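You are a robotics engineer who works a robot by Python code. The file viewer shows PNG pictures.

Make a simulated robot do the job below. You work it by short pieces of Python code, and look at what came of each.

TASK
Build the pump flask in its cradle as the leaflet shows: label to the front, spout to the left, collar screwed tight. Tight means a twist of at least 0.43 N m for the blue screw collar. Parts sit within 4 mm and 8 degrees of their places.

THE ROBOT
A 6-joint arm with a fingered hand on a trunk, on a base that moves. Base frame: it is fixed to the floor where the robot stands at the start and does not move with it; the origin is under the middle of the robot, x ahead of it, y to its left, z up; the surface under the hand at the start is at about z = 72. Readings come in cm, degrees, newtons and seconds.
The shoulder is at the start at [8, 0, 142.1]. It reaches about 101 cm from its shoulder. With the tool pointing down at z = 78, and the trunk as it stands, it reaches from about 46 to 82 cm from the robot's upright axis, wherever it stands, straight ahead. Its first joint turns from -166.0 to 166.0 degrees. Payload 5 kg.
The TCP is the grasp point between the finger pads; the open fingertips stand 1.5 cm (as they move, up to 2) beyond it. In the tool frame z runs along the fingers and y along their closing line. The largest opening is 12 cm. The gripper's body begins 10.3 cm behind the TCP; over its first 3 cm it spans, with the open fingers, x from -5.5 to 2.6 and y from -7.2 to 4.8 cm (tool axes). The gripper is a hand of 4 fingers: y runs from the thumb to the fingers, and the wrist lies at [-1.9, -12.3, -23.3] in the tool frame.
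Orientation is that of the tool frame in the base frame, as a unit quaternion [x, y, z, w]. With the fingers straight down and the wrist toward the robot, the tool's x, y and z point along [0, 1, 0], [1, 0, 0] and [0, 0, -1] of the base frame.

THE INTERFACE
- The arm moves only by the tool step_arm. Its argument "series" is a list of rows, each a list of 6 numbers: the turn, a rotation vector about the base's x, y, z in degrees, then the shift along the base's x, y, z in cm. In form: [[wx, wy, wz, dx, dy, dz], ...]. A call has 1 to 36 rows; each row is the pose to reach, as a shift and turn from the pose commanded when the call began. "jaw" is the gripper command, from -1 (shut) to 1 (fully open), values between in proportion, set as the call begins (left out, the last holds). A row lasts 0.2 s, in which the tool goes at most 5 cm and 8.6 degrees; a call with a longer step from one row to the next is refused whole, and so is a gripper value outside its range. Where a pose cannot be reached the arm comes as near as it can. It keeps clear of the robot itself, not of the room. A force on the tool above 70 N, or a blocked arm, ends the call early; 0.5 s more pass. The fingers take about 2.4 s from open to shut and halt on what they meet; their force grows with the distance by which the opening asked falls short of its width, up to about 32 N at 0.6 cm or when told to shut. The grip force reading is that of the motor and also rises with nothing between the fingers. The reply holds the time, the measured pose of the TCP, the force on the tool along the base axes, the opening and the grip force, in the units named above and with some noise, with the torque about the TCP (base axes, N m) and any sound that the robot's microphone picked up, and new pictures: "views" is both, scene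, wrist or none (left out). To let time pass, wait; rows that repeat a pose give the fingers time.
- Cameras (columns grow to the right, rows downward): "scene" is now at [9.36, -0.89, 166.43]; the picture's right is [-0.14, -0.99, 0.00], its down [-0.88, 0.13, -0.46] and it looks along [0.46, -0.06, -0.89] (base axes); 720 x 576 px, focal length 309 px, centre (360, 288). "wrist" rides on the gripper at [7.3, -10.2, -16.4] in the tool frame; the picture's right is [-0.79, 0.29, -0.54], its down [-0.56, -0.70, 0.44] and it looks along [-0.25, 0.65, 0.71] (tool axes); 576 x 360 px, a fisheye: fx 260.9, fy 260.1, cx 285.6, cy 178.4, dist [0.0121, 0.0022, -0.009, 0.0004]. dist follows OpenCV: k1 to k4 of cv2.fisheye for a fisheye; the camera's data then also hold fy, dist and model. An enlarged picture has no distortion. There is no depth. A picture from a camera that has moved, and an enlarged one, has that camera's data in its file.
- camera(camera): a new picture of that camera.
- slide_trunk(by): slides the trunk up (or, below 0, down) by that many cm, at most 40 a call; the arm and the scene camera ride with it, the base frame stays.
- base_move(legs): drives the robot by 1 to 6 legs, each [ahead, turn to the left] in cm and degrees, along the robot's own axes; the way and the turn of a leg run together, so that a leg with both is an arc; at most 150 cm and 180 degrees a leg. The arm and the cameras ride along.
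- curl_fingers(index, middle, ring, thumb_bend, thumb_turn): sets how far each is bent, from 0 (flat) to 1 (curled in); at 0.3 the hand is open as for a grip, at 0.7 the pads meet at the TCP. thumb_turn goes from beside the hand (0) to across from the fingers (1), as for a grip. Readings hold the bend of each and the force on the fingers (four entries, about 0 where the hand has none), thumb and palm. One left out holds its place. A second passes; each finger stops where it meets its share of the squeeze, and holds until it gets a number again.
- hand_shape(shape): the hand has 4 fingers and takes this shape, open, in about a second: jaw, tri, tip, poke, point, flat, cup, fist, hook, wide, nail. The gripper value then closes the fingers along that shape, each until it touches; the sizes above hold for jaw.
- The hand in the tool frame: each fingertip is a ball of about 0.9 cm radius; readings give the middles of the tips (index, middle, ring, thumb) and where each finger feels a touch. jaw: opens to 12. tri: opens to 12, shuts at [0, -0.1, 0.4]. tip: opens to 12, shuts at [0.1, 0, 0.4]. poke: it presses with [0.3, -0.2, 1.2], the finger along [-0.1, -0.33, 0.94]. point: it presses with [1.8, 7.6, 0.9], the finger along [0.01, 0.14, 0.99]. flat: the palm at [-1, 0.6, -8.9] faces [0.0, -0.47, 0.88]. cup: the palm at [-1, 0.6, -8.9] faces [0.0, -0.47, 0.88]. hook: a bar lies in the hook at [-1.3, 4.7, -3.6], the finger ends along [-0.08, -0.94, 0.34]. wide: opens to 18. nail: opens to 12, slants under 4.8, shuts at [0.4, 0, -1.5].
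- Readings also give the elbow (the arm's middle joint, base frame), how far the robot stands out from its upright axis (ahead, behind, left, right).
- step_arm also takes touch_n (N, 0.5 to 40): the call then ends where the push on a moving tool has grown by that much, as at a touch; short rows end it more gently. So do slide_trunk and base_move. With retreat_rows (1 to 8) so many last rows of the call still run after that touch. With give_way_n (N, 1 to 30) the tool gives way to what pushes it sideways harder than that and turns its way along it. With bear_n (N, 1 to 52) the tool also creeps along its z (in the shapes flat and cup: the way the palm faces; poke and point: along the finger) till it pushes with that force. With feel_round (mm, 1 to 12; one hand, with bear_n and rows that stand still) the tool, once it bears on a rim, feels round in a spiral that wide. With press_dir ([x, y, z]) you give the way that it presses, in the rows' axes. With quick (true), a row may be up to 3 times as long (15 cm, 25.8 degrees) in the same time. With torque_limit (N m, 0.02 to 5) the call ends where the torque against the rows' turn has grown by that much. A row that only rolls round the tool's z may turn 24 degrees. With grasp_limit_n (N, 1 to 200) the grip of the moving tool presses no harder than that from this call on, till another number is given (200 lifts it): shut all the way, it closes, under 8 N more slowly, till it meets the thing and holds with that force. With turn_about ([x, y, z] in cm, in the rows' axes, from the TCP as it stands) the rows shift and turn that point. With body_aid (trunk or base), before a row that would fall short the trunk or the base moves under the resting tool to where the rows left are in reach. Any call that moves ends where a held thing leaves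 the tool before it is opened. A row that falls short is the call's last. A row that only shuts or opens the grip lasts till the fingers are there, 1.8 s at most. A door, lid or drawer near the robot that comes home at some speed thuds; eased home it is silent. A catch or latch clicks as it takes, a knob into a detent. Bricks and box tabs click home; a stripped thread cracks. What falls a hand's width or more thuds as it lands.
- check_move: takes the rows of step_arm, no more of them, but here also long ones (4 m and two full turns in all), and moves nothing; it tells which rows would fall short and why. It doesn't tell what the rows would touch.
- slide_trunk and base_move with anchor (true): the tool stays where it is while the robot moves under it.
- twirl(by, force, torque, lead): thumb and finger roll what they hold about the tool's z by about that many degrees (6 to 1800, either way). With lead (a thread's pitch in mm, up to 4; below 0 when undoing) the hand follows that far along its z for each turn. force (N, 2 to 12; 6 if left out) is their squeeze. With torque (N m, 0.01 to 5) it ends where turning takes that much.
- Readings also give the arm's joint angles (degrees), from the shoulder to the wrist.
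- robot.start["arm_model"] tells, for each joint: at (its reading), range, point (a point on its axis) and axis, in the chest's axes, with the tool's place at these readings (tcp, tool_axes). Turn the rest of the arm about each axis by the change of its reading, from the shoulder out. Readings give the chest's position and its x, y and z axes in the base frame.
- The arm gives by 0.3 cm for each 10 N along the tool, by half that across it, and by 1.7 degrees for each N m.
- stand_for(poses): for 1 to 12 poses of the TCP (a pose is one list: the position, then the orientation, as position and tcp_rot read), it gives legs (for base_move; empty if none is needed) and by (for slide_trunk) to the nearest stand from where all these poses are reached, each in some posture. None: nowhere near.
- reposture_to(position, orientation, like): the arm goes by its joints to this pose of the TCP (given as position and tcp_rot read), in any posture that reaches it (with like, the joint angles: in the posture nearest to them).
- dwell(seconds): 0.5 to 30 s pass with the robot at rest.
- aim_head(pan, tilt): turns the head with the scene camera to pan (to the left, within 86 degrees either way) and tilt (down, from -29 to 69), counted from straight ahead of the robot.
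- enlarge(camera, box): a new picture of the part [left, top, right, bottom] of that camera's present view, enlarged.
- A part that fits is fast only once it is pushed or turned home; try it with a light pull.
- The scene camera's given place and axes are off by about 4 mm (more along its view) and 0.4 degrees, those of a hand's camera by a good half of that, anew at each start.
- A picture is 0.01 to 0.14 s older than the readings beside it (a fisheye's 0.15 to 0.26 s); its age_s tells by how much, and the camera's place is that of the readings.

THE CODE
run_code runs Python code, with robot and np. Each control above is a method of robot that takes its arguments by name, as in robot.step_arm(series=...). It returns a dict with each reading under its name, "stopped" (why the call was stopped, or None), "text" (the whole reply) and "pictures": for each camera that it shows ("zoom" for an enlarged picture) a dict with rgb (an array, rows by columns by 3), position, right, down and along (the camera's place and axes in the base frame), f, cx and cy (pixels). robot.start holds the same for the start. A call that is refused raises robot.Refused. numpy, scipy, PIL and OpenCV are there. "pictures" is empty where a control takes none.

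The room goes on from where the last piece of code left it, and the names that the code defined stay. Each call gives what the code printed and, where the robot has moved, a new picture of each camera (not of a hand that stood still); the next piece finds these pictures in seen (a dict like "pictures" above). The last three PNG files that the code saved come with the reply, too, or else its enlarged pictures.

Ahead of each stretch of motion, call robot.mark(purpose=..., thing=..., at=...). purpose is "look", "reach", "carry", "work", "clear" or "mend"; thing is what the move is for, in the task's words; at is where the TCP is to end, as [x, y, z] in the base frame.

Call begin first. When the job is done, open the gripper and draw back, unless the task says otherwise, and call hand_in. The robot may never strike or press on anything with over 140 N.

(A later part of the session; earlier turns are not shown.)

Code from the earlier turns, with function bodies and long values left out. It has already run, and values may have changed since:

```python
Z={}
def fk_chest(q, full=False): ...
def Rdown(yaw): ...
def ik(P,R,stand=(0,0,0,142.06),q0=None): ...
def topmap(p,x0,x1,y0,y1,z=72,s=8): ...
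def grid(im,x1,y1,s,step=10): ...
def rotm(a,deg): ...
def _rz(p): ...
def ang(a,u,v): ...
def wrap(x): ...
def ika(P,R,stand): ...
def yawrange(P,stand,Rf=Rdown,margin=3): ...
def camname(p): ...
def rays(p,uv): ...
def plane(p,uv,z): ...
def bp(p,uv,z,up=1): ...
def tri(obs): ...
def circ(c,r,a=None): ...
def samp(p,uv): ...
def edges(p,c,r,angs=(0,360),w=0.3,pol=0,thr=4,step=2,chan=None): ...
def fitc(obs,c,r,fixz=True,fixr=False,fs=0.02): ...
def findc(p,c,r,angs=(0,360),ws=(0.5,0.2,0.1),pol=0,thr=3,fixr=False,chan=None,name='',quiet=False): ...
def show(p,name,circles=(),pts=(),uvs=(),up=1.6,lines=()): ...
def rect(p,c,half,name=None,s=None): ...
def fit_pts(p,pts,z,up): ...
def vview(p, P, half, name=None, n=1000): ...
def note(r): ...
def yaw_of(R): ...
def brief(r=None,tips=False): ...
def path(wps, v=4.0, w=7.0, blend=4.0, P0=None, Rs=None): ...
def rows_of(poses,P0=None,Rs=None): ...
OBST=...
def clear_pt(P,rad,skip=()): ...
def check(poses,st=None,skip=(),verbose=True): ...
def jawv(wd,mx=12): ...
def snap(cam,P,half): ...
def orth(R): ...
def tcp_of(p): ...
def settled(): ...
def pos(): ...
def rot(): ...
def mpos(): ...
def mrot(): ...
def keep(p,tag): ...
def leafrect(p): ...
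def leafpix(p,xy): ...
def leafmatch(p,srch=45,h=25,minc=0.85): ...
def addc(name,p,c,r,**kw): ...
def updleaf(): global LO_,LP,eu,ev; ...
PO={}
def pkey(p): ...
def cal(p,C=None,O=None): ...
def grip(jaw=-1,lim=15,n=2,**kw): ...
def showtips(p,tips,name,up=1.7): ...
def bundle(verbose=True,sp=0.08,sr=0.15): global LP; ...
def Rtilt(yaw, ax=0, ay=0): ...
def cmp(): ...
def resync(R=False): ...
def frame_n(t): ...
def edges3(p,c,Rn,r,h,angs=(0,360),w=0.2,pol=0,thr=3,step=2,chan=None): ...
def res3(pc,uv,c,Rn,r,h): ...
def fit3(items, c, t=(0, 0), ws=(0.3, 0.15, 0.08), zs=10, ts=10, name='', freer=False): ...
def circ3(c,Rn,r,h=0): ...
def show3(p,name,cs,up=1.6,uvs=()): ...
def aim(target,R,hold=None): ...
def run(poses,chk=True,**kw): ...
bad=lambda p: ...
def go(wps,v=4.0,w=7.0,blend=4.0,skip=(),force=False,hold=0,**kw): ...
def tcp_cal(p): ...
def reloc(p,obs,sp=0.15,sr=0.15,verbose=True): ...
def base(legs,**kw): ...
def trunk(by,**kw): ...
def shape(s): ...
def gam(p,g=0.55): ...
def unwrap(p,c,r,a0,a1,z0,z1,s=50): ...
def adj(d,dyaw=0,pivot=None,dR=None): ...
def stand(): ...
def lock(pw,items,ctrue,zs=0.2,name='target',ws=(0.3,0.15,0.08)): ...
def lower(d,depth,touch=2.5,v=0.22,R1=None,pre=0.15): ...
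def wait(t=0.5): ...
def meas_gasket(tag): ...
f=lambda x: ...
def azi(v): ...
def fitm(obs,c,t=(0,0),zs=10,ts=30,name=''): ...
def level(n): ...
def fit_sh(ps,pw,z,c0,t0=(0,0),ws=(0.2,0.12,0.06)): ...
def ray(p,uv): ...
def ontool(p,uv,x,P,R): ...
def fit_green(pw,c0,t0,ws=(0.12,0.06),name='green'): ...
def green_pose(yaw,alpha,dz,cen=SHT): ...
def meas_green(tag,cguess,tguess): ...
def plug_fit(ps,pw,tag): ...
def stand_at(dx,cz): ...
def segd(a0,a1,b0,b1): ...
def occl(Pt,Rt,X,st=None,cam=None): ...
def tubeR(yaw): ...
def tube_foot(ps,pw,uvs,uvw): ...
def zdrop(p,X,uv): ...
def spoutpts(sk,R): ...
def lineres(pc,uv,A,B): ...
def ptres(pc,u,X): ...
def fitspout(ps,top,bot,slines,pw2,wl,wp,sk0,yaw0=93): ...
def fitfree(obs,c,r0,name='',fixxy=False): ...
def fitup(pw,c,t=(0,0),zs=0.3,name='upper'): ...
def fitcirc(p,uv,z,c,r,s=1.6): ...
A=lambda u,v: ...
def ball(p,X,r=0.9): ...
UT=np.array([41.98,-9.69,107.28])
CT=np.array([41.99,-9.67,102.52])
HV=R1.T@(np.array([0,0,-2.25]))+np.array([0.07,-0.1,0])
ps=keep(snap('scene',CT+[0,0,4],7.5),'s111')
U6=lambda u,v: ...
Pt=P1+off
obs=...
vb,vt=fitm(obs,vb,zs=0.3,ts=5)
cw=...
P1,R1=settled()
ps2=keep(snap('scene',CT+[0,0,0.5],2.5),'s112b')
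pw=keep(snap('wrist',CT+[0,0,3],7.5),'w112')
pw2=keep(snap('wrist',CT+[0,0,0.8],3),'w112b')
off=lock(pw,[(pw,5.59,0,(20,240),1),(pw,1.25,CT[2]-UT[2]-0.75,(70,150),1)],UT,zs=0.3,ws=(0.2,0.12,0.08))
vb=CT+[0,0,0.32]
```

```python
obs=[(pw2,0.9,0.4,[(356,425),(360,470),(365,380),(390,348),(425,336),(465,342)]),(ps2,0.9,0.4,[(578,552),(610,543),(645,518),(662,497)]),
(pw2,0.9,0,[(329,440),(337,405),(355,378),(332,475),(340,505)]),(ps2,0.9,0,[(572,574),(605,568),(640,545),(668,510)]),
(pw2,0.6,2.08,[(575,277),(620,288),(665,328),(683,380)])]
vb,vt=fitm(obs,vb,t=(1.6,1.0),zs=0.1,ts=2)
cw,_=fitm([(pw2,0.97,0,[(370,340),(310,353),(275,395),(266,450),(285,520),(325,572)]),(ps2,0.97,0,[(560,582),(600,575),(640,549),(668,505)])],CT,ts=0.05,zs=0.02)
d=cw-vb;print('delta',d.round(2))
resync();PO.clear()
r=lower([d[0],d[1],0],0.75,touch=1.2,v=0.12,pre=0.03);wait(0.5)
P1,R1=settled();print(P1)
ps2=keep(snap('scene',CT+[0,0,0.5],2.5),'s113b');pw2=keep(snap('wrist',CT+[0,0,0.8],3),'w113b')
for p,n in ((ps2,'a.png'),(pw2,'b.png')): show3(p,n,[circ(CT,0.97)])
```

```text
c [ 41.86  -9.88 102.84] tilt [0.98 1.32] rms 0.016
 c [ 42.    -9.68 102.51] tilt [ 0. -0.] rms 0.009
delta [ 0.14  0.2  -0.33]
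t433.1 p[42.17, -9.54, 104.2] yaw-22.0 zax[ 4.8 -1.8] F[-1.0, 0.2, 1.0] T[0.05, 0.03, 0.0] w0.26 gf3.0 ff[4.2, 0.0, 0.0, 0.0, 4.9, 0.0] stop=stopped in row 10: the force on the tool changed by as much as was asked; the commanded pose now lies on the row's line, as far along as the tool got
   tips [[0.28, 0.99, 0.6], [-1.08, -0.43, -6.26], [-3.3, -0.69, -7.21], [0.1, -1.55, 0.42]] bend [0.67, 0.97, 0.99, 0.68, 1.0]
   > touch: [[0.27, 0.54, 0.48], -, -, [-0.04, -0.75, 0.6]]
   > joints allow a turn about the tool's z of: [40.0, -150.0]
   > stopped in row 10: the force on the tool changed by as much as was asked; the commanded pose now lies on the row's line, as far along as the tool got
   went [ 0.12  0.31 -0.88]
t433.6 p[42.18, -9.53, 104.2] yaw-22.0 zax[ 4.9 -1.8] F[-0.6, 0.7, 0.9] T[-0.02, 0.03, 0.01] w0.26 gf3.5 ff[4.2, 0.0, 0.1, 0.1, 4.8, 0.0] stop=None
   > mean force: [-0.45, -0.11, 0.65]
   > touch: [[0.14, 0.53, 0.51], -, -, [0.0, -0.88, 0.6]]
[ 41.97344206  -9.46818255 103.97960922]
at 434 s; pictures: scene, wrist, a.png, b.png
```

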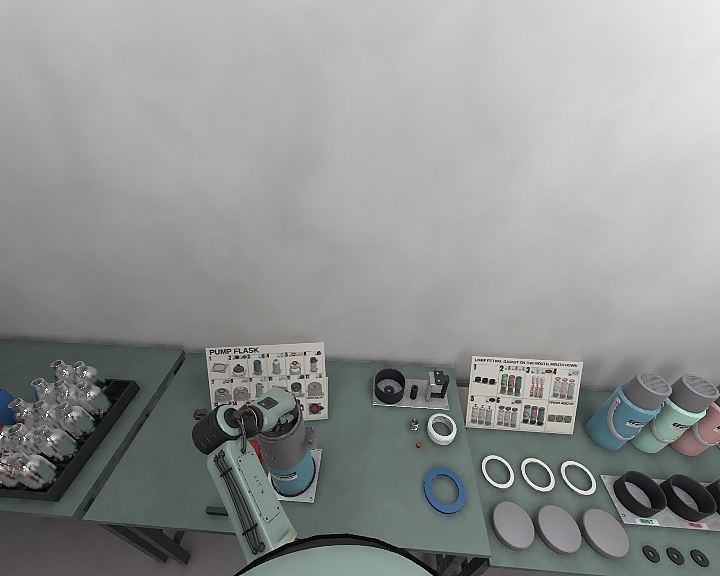

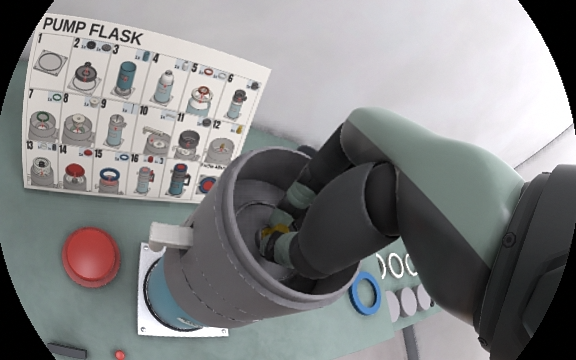

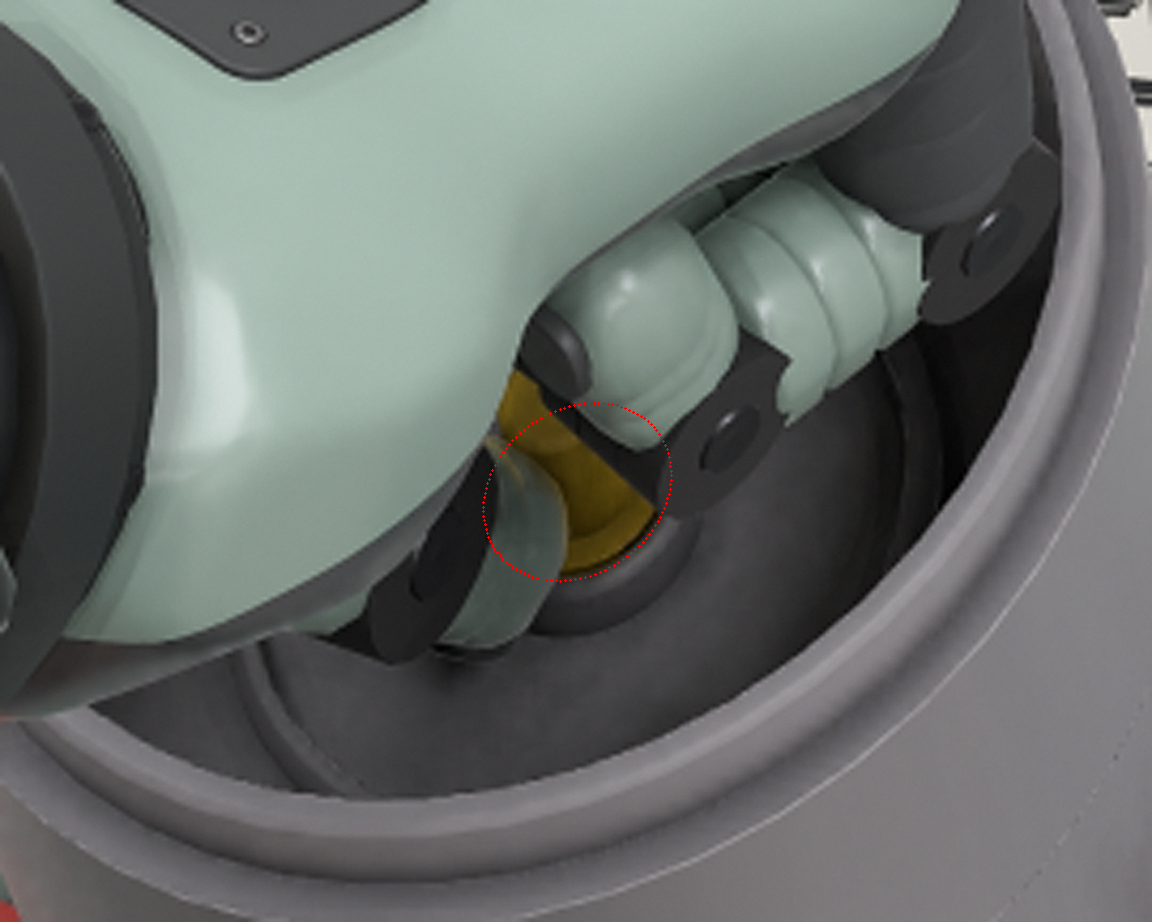

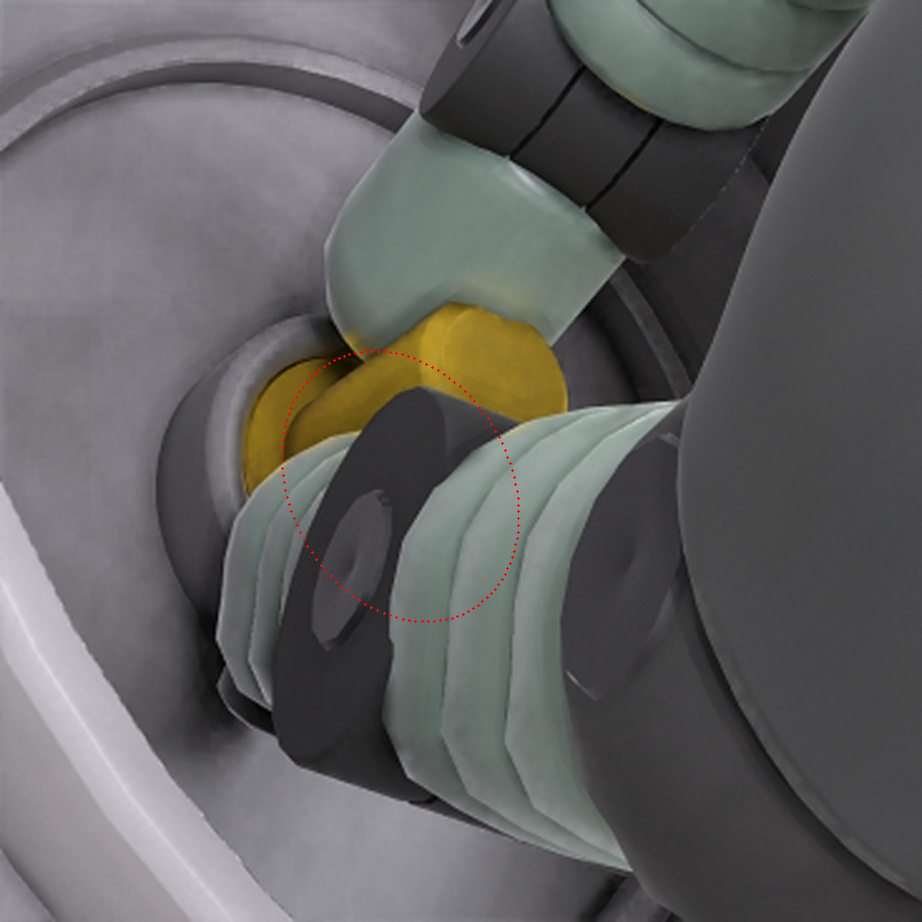

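```python
resync();P0=pos();Rr0=rot()
robot.mark(purpose='clear',thing='valve',at=[float(P0[0]),float(P0[1]),106.0])
r=run([(P0,Rr0)]*4,jaw=jawv(1.5),grasp_limit_n=200,chk=False);brief(r,True)
r=run(path([(P0+[0,0,1.7],Rr0)],v=0.5)+[(P0+[0,0,1.7],Rr0)]*2,chk=False);brief(r,True)
P1,R1=settled();print(P1)
ps2=keep(snap('scene',CT+[0,0,0.5],2.5),'s114b');pw=keep(snap('wrist',CT+[0,0,3],7.5),'w114');pw2=keep(snap('wrist',CT+[0,0,0.8],3),'w114b')
off=lock(pw,[(pw,5.59,0,(20,240),1),(pw,1.25,CT[2]-UT[2]-0.75,(70,150),1)],UT,zs=0.3,ws=(0.3,0.15,0.08));print(off)
vb=CT-[0,0,0.78]
for p,n in ((ps2,'a.png'),(pw2,'b.png')): show3(p,n,[circ(CT,0.97),circ(vb+[0,0,0.4],0.9),circ(vb+[0,0,2.08],0.6)])
```

```text
t435.4 p[42.18, -9.53, 104.17] yaw-22.0 zax[ 4.9 -1.8] F[-0.2, 0.1, 0.4] T[0.01, -0.02, 0.01] w1.52 gf0.1 ff[0.0, 0.0, 0.0, 0.0, 0.2, 0.0] stop=None
   tips [[0.21, 1.7, 0.46], [-1.18, -0.32, -5.58], [-3.38, -0.81, -6.55], [-0.06, -1.84, 0.4]] bend [0.64, 0.93, 0.95, 0.65, 1.0]
   > mean force: [-0.01, 0.0, 0.09]
   > joints allow a turn about the tool's z of: [40.0, -150.0]
t437.1 p[42.1, -9.67, 105.59] yaw-22.0 zax[ 4.9 -1.8] F[0.5, -0.1, -0.3] T[0.02, -0.01, 0.04] w1.52 gf0.1 ff[0.0, 0.0, 0.0, 0.0, 0.1, 0.0] stop=None
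   tips [[0.21, 1.7, 0.46], [-1.18, -0.32, -5.58], [-3.38, -0.81, -6.55], [-0.06, -1.84, 0.4]] bend [0.64, 0.93, 0.95, 0.65, 1.0]
   > mean force: [0.11, -0.21, -0.37]
   > joints allow a turn about the tool's z of: [30.0, -140.0]
[ 41.86608731  -9.67347271 105.63906509]
target c [ 41.941  -9.661 107.145] tilt(rx,ry) [-0.56 -0.02] dr -0.0 n 147 [107, 40] rms 0.011
[ 0.03937122 -0.0285478   0.13527875]
at 437 s; pictures: scene, wrist, a.png, b.png
```

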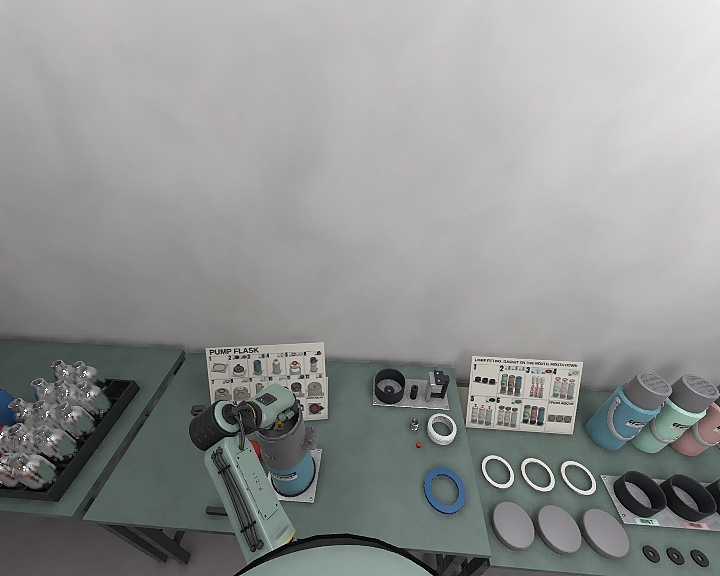

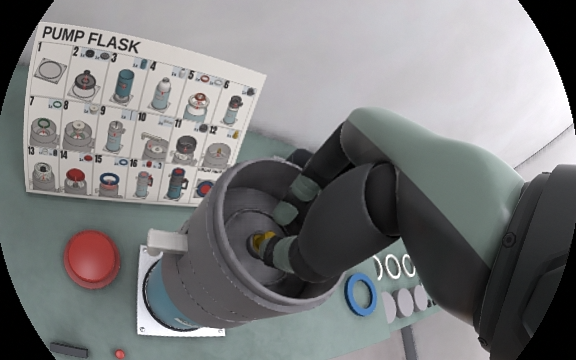

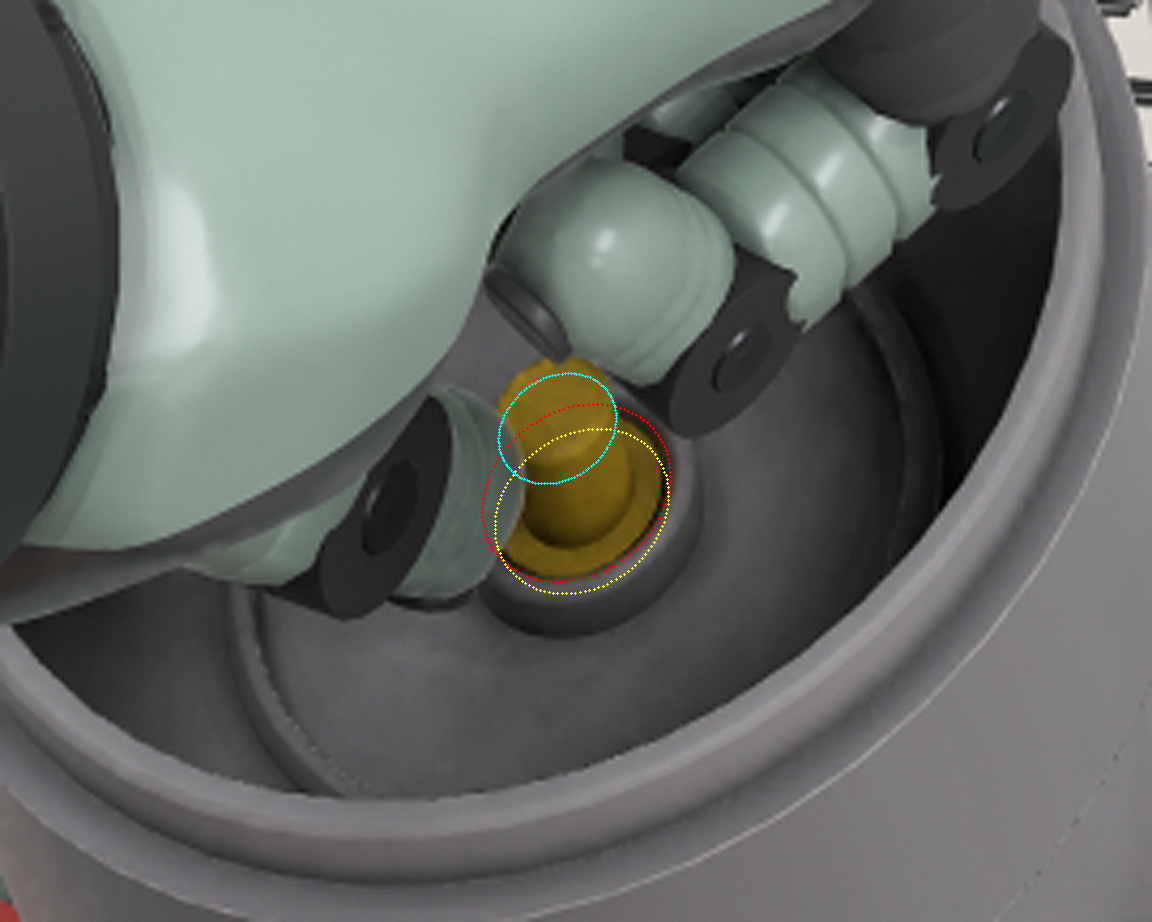

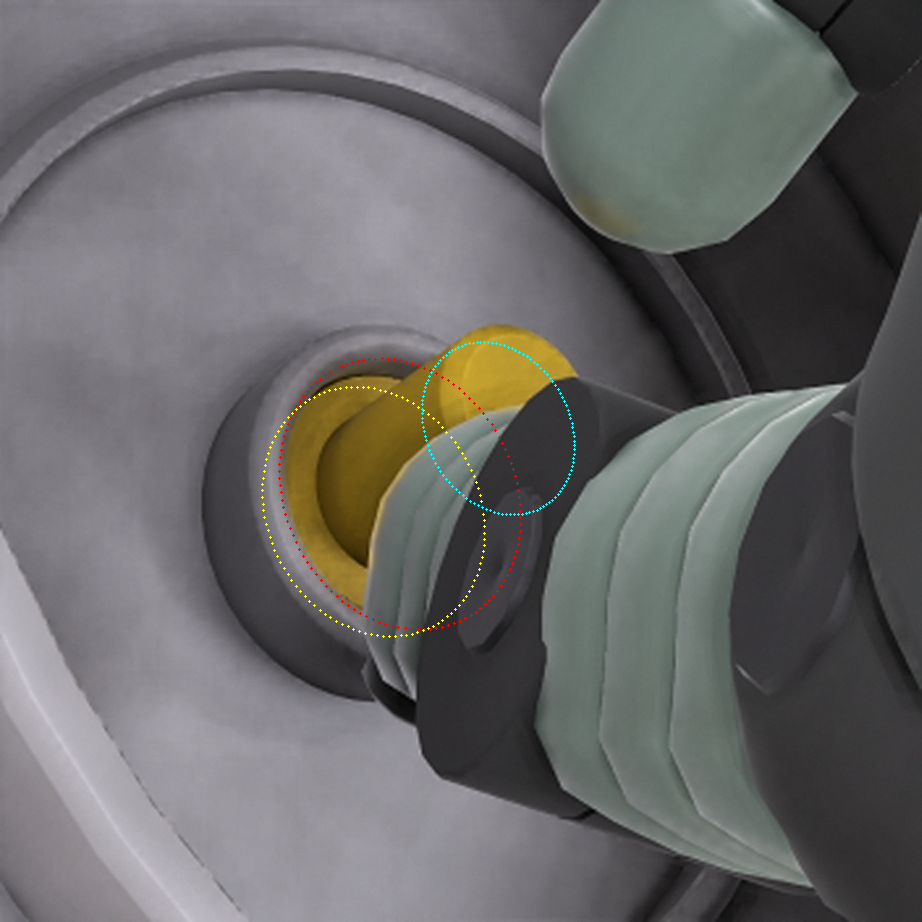

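```python
resync();PO.clear();P0=pos();Rr0=rot()
Pp=np.array([CT[0],CT[1],P0[2]+0.55])-(Rr0@np.array([0.15,0.8,0.5]))*[1,1,0]-off*[1,1,0];print(Pp-P0)
robot.mark(purpose='work',thing='valve',at=[float(Pp[0]),float(Pp[1]),105.4])
r=run(path([(P0+[0,0,0.55],Rr0)],v=0.4),chk=False)
r=run(path([(Pp,Rr0)],v=0.3)+[(Pp,Rr0)]*2,chk=False,jaw=jawv(0.1));brief(r,True)
r=lower([0,0,0],1.3,touch=6.0,v=0.15,pre=0.02);wait(0.5)
P1,R1=settled();print(P1)
ps2=keep(snap('scene',CT+[0,0,0.5],2.5),'s115b');pw2=keep(snap('wrist',CT+[0,0,0.8],3),'w115b')
for p,n in ((ps2,'a.png'),(pw2,'b.png')): show3(p,n,[circ(CT,0.97),circ(vb+[0,0,0.4],0.9),circ(vb+[0,0,2.08],0.6)])
```

```text
[-0.75188875  0.20359846  0.55      ]
t440.0 p[41.49, -9.43, 106.29] yaw-22.0 zax[ 4.9 -1.8] F[0.2, 0.1, 0.3] T[-0.01, 0.02, 0.02] w0.03 gf32.8 ff[0.0, 0.0, 0.0, 0.1, 0.0, 0.1] stop=None
   tips [[0.26, 0.57, 0.52], [-1.2, -0.41, -6.79], [-3.28, -0.7, -7.44], [-0.23, -0.52, 0.34]] bend [0.7, 0.99, 1.0, 0.7, 1.0]
   > mean force: [-0.14, 0.14, -0.07]
   > joints allow a turn about the tool's z of: [30.0, -140.0]
t442.4 p[41.4, -9.48, 105.7] yaw-22.0 zax[ 4.9 -1.8] F[-0.3, -0.3, 1.3] T[-0.01, -0.01, 0.0] w0.03 gf31.8 ff[0.0, 0.0, 0.1, 0.0, 0.0, 0.1] stop=stopped in row 10: the force on the tool changed by as much as was asked; the commanded pose now lies on the row's line, as far along as the tool got
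   tips [[0.26, 0.57, 0.52], [-1.22, -0.29, -6.98], [-3.31, -0.54, -7.85], [-0.23, -0.52, 0.34]] bend [0.7, 1.0, 1.0, 0.7, 1.0]
   > joints allow a turn about the tool's z of: [30.0, -140.0]
   > stopped in row 10: the force on the tool changed by as much as was asked; the commanded pose now lies on the row's line, as far along as the tool got
   went [ 0.11 -0.05 -0.58]
t442.9 p[41.42, -9.47, 105.7] yaw-22.0 zax[ 4.9 -1.8] F[0.8, 1.2, 1.4] T[-0.01, 0.01, -0.03] w0.03 gf32.3 ff[0.1, 0.1, 0.1, 0.0, 0.1, 0.1] stop=None
   > mean force: [-0.05, 0.43, 0.86]
[ 41.23833236  -9.5099132  105.60779883]
at 443 s; pictures: scene, wrist, a.png, b.png
```

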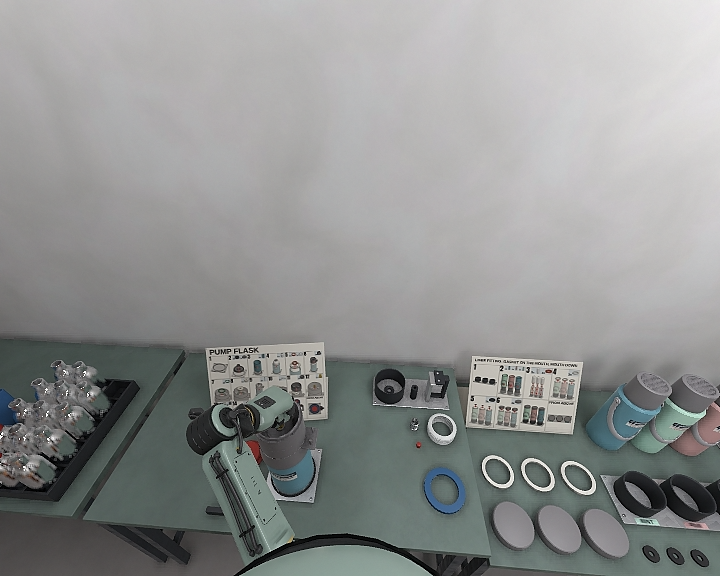

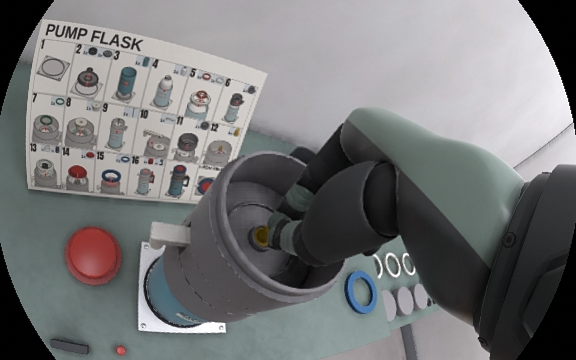

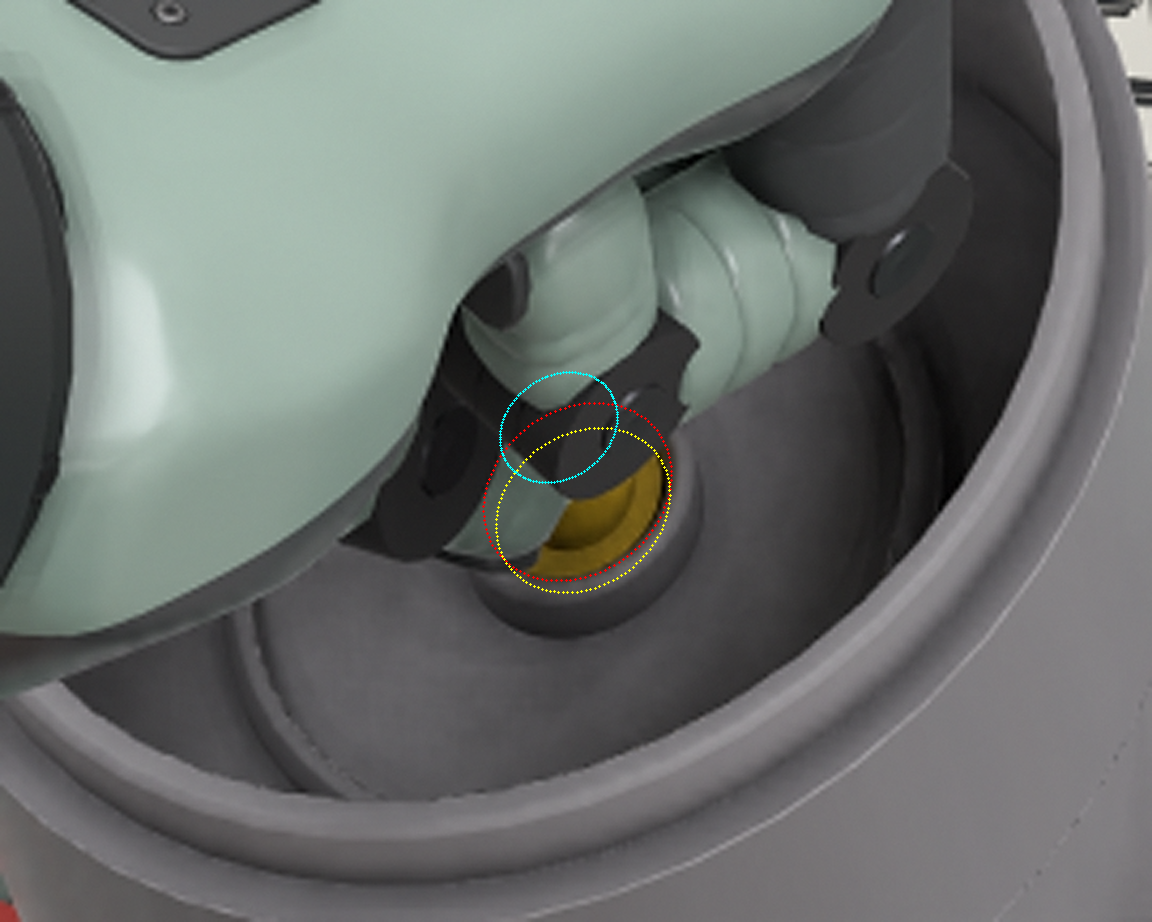

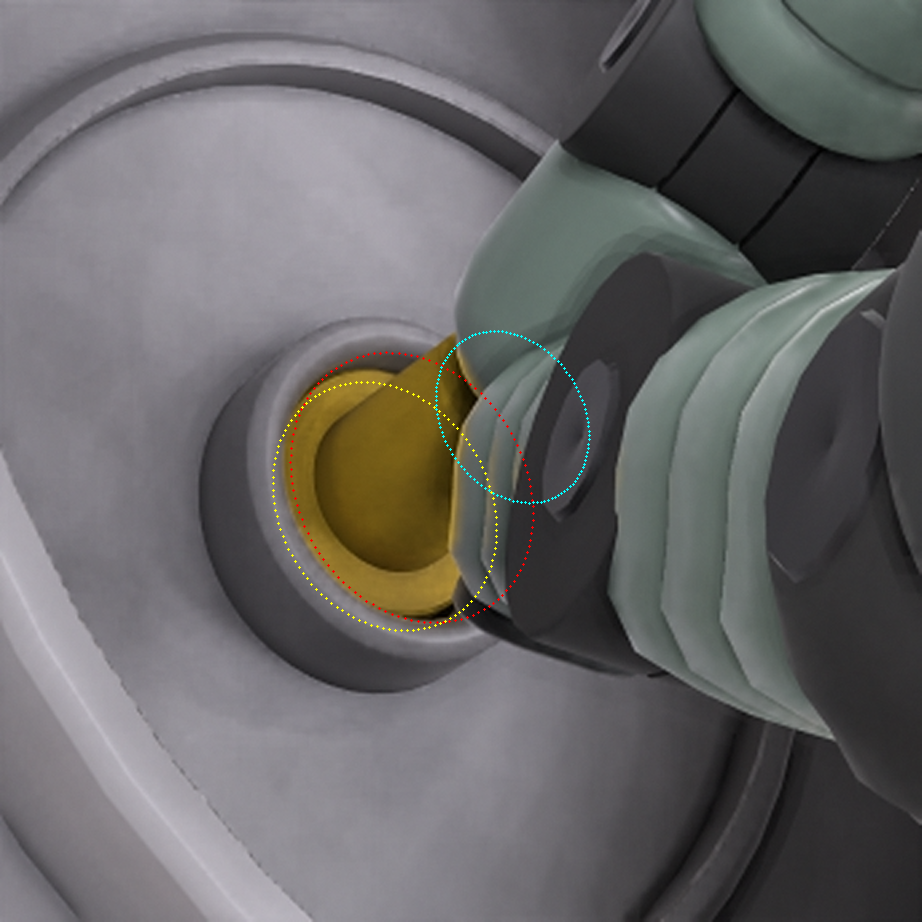

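```python
pS,pW=Z['belS4'],Z['belW2'];sW=1000/pW['rgb'].shape[1]
print(pW['position'])
SPc=np.array([63,-48.5,75.5])
xs=fitfree([(pS,1.6,[(305,244),(355,262),(390,315),(380,372),(325,402),(260,384),(225,325),(240,268)]),(pW,sW,[(330,249),(395,268),(440,325),(440,385),(390,414),(315,392),(270,325),(285,265)])],SPc,1.4,'spring top outer')
fitfree([(pS,1.6,[(305,255),(350,272),(381,318),(372,366),(323,391),(265,376),(235,323),(248,275)]),(pW,sW,[(330,261),(388,278),(429,328),(430,378),(388,402),(322,382),(282,324),(295,272)])],xs[:3],1.3,'spring top inner',True)
print('spring bottom',fitcirc(pS,[(205,425),(225,468),(265,500),(305,508),(345,490),(372,450)],72.08,xs,1.4),fitcirc(pW,[(165,440),(190,490),(235,522),(280,531),(320,512)],72.08,xs,1.4,s=sW))
BEc=np.array([62,-57.5,76])
xb=fitfree([(pS,1.6,[(820,202),(720,230),(655,300),(643,375),(680,490),(780,578),(900,610),(1010,578),(1073,470),(1040,345),(930,235)]),(pW,sW,[(760,155),(695,178),(660,250),(672,340),(730,440),(820,508),(915,533),(985,512),(850,180)])],BEc,3.8,'bellows top inner')
fitfree([(pS,1.6,[(800,152),(670,190),(585,290),(570,380),(620,530),(750,650),(900,690),(1040,655),(1120,570),(1137,480),(1080,310),(950,195)]),(pW,sW,[(730,110),(640,140),(590,230),(590,330),(660,470),(780,570),(915,607),(990,592),(830,140)])],xb[:3],5,'bellows top outer',True)
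fitfree([(pS,1.6,[(545,470),(570,580),(660,700),(780,770),(880,785),(990,755),(1060,700)]),(pW,sW,[(485,360),(510,480),(590,595),(700,672),(800,695),(870,675)])],xb[:3]-[0,0,3.5],5,'bellows lowest pleat',True)
fitfree([(pS,1.6,[(660,360),(720,328),(790,316),(880,340),(960,400),(1015,480),(1030,550)]),(pW,sW,[(680,281),(750,310),(830,385),(875,460),(887,520)])],xb[:3]-[0,0,4],3.8,'bellows bottom inner',True)
show3(pS,'a.png',[circ(xs[:3],xs[3]),circ(xb[:3],xb[3])])
```

```text
[ 40.95 -20.8  113.21]
spring top outer c [ 63.27 -49.09  75.62] r 1.54 rms 0.043
spring top inner c [ 63.27 -49.09  75.59] r 1.33 rms 0.036
spring bottom [ 63.241 -49.135   1.544] [ 63.118 -48.893   1.542]
bellows top inner c [ 62.98 -58.84  75.82] r 3.79 rms 0.04
bellows top outer c [ 62.98 -58.84  75.37] r 5.01 rms 0.056
bellows lowest pleat c [ 62.98 -58.84  71.99] r 4.98 rms 0.024
bellows bottom inner c [ 62.98 -58.84  71.61] r 3.9 rms 0.045
at 443 s; pictures: a.png
```

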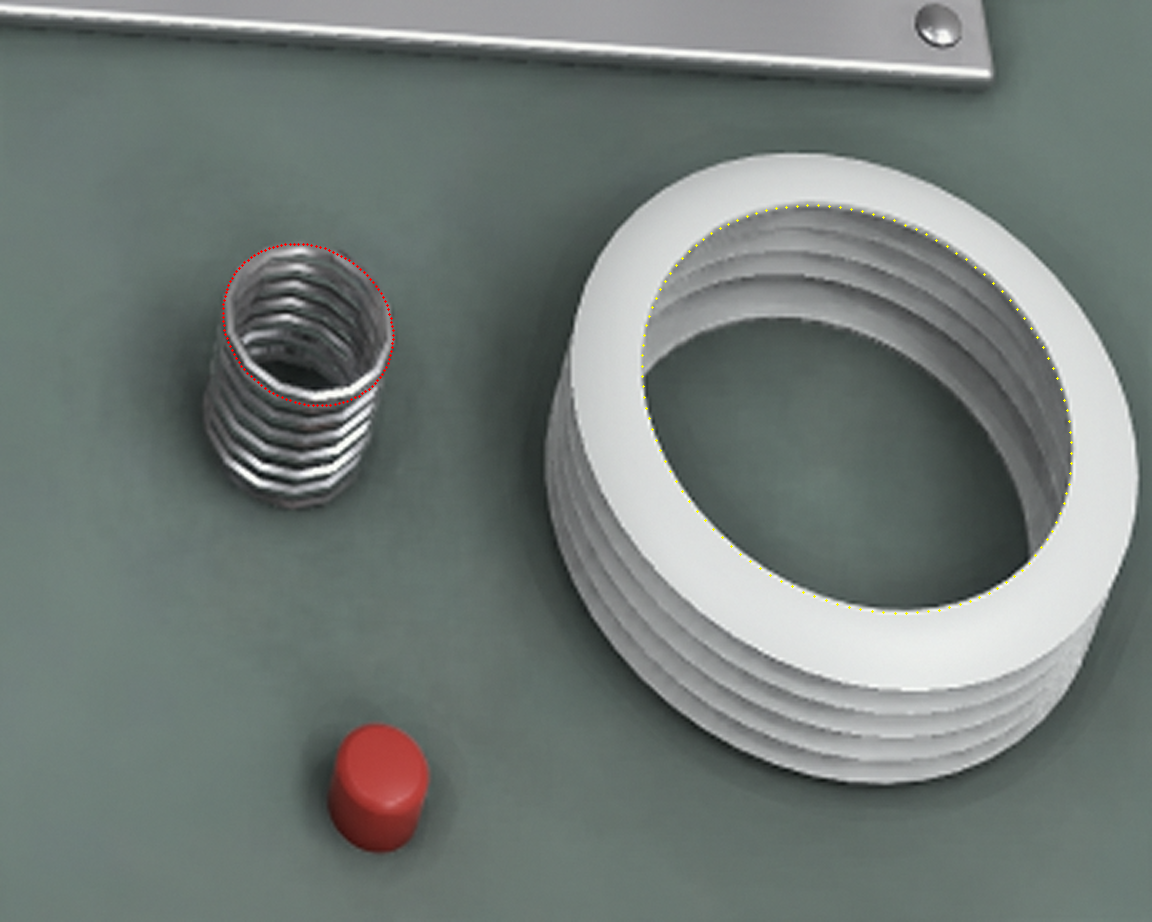

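```python
SPR=np.array([63.24,-49.13,75.75]);BEL=np.array([62.76,-58.76,76.2])
OBST['bellows']=('cyl',62.76,-58.76,5,76.2)
resync();P0=pos();Rr0=rot()
Rsp=Rtilt(-22,5,0);Psp=SPR+[0,0,-0.5]-Rsp@np.array([0,0,0.42]);print(Psp)
s2=list(stand());s2[3]-=8;print(check([(Psp+[0,0,6],Rsp),(Psp,Rsp)],st=s2))
robot.mark(purpose='reach',thing='spring',at=Psp.round(2).tolist())
r=go([(P0+[0,0,6],Rr0),(np.array([52,-28,109]),Rsp),(Psp+[0,0,20],Rsp),(Psp+[0,0,14],Rsp)],v=4,blend=3,skip=('stack',))
ps=keep(snap('scene',CT+[0,0,1],3),'s116')
shape('tri');trunk(-8)
pw=keep(snap('wrist',SPR-[0,0,1.5],4.5),'w116')
show3(ps,'a.png',[circ(CT,0.97),circ(CT+[0,0,1.55],0.6)]);show3(pw,'b.png',[circ(SPR-[0,0,0.1],1.54),circ(np.r_[SPR[:2],72.1],1.54)])
```

```text
[ 63.20606005 -49.11628737  75.66840177]
n 2 joint margin (np.float64(35.7), 0, [26.0, 20.0, 0.0, 64.0, -11.0, -43.0, 16.0]) arm clear (np.float64(6.7), 1, 'palm', 'bellows') open-finger clear (np.float64(0.6), 1, 'bellows')
True
n 18 joint margin (np.float64(13.0), 2, [-28.0, 10.0, 0.0, 117.0, -38.0, -102.0, 49.0]) arm clear (np.float64(14.2), 0, 'palm', 'spoutbar') open-finger clear (np.float64(4.3), 17, 'handle')
t447.0 p[63.35, -49.03, 89.74] yaw-22.1 zax[ 4.7 -2.1] F[-0.2, 0.2, -0.3] T[-0.02, 0.0, -0.01] w0.03 gf31.9 ff[0.0, 0.0, 0.0, 0.0, 0.1, 0.0] stop=None
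   > joints allow a turn about the tool's z of: [70.0, -70.0]
t447.9 p[63.37, -49.01, 89.77] yaw-21.9 zax[ 4.8 -2. ] F[0.5, 0.3, -0.4] T[-0.01, 0.0, 0.01] w10.87 gf0.0 ff[0.0, 0.0, 0.1, 0.0, 0.1, 0.0] stop=None
   tips [[1.1, 6.11, 0.62], [-1.21, 5.88, 0.38], [-3.29, -0.67, -6.78], [-0.08, -6.49, 0.42]] bend [0.34, 0.37, 0.96, 0.33, 0.98]
t449.4 p[63.45, -49.09, 81.81] yaw-22.1 zax[ 4.6 -2. ] F[-0.1, 0.2, 0.0] T[0.0, 0.02, -0.02] w11.53 gf0.2 ff[0.1, 0.0, 0.0, 0.0, 0.1, 0.1] stop=None
chest [-8.64, -38.02, 147.76]
at 449 s; pictures: scene, wrist, a.png, b.png
```

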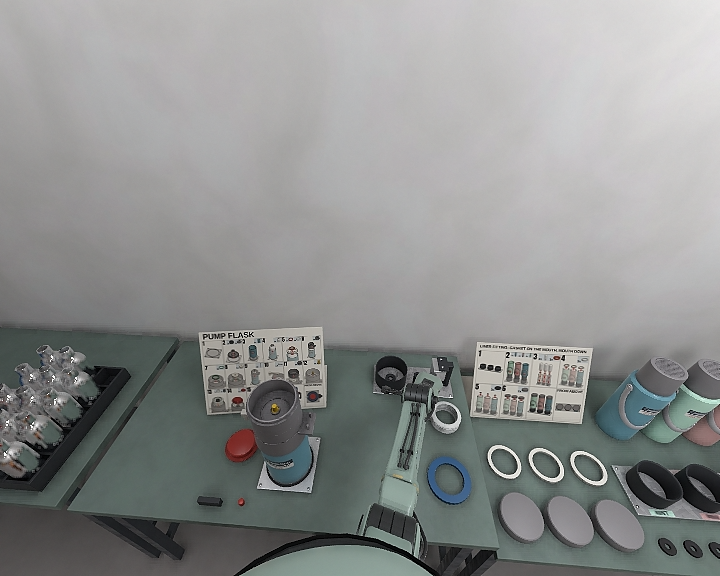

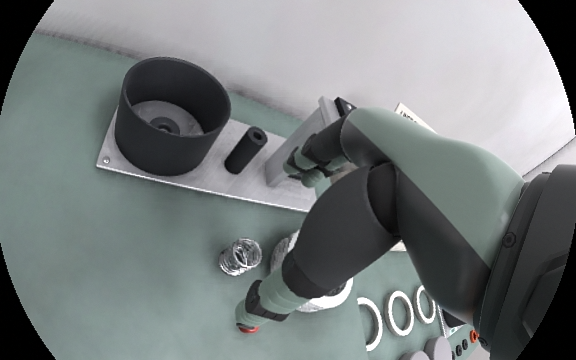

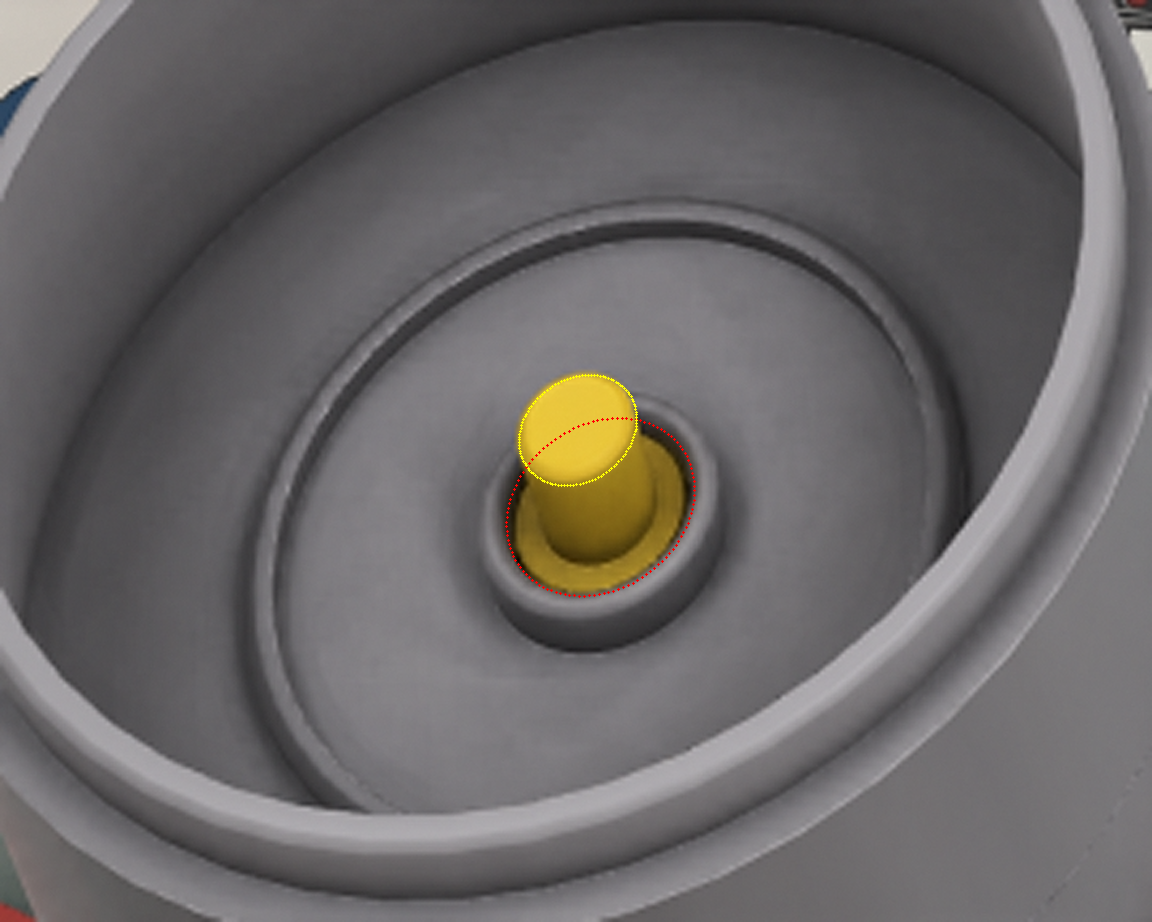

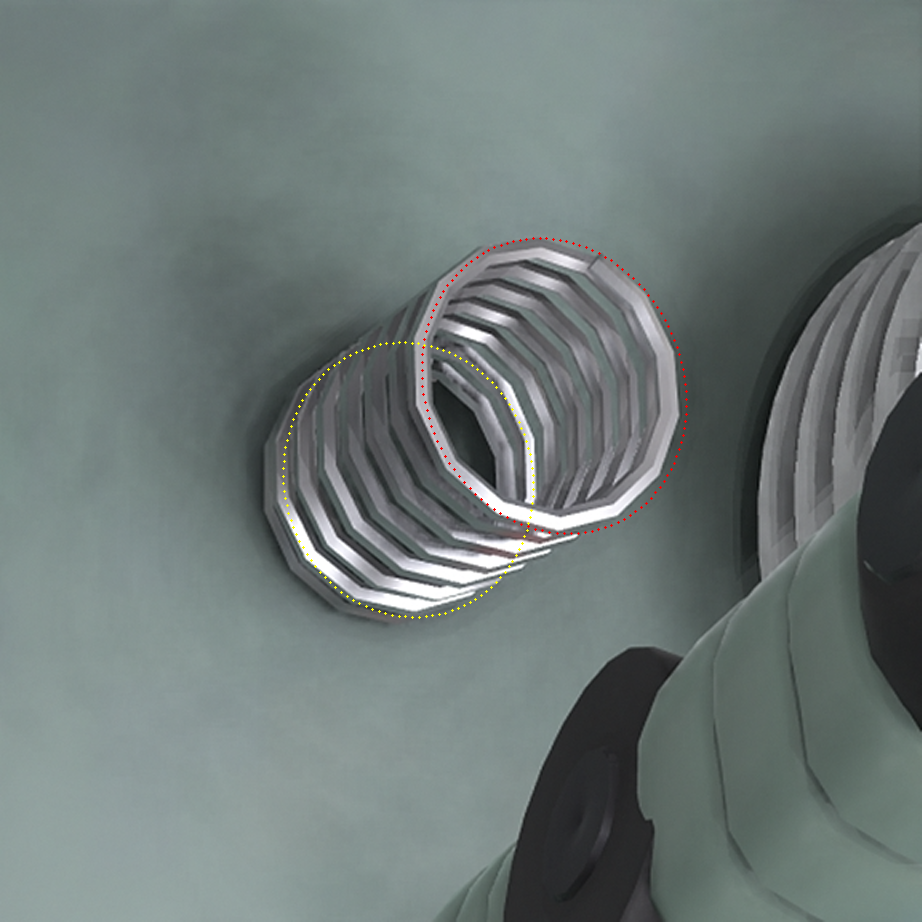

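```python
b=fitcirc(pw,[(265,450),(266,510),(292,568),(335,609),(385,622),(290,395),(440,613)],72.1,SPR,1.54);print(b)
for z in (75.7,75.85,76.0): print(z,fitcirc(pw,[(480,247),(542,244),(600,258),(652,297),(678,355),(682,420),(660,478),(618,518),(560,532),(503,518),(450,470),(418,412),(415,348),(435,285)],z,SPR,1.54))
spw=np.r_[b[:2],75.95];Psp=spw+[0,0,-0.5]-Rsp@np.array([0,0,0.42]);print(Psp)
resync()
r=go([(Psp,Rsp)],v=1.0,jaw=jawv(5.0),hold=4,skip=('bellows',));brief(r,True)
P1,R1=settled();print(P1);tips=np.array(r['fingertips'])
pw=keep(snap('wrist',SPR-[0,0,1.0],5),'w117')
show3(pw,'b.png',[circ(spw-[0,0,0.1],1.54),circ(np.r_[spw[:2],72.1],1.54)]+[ball(pw,P1+R1@t) for t in tips[[0,1,3]]])
```

```text
[ 63.154 -48.883   1.53 ]
75.7 [ 63.229 -49.034   1.549]
75.85 [ 63.173 -48.956   1.538]
76.0 [ 63.117 -48.878   1.527]
[ 63.12006005 -48.86928737  75.86840177]
n 8 joint margin (np.float64(35.6), 0, [26.0, 20.0, 0.0, 64.0, -11.0, -43.0, 17.0]) arm clear (np.float64(8.4), 7, 'palm', 'handle') open-finger clear (np.float64(2.8), 6, 'handle')
t451.9 p[63.27, -48.85, 75.97] yaw-22.1 zax[ 4.6 -2. ] F[-0.3, -0.5, -1.0] T[-0.04, 0.01, 0.02] w5.05 gf0.0 ff[0.0, 0.0, 0.0, 0.0, 0.0, 0.1] stop=None
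   > mean force: [-0.31, 0.11, 0.12]
   > joints allow a turn about the tool's z of: [40.0, -50.0]
t451.9 p[63.27, -48.85, 75.97] yaw-22.1 zax[ 4.6 -2. ] F[-0.3, -0.5, -1.0] T[-0.04, 0.01, 0.02] w5.05 gf0.0 ff[0.0, 0.0, 0.0, 0.0, 0.0, 0.1] stop=None
   tips [[1.1, 3.42, 0.49], [-1.11, 3.48, 0.4], [-3.29, -0.81, -6.53], [-0.06, -3.43, 0.29]] bend [0.53, 0.54, 0.95, 0.53, 1.0]
   > mean force: [-0.31, 0.11, 0.12]
   > joints allow a turn about the tool's z of: [40.0, -50.0]
[ 63.17315156 -49.05421883  75.94175721]
at 452 s; pictures: scene, wrist, b.png
```

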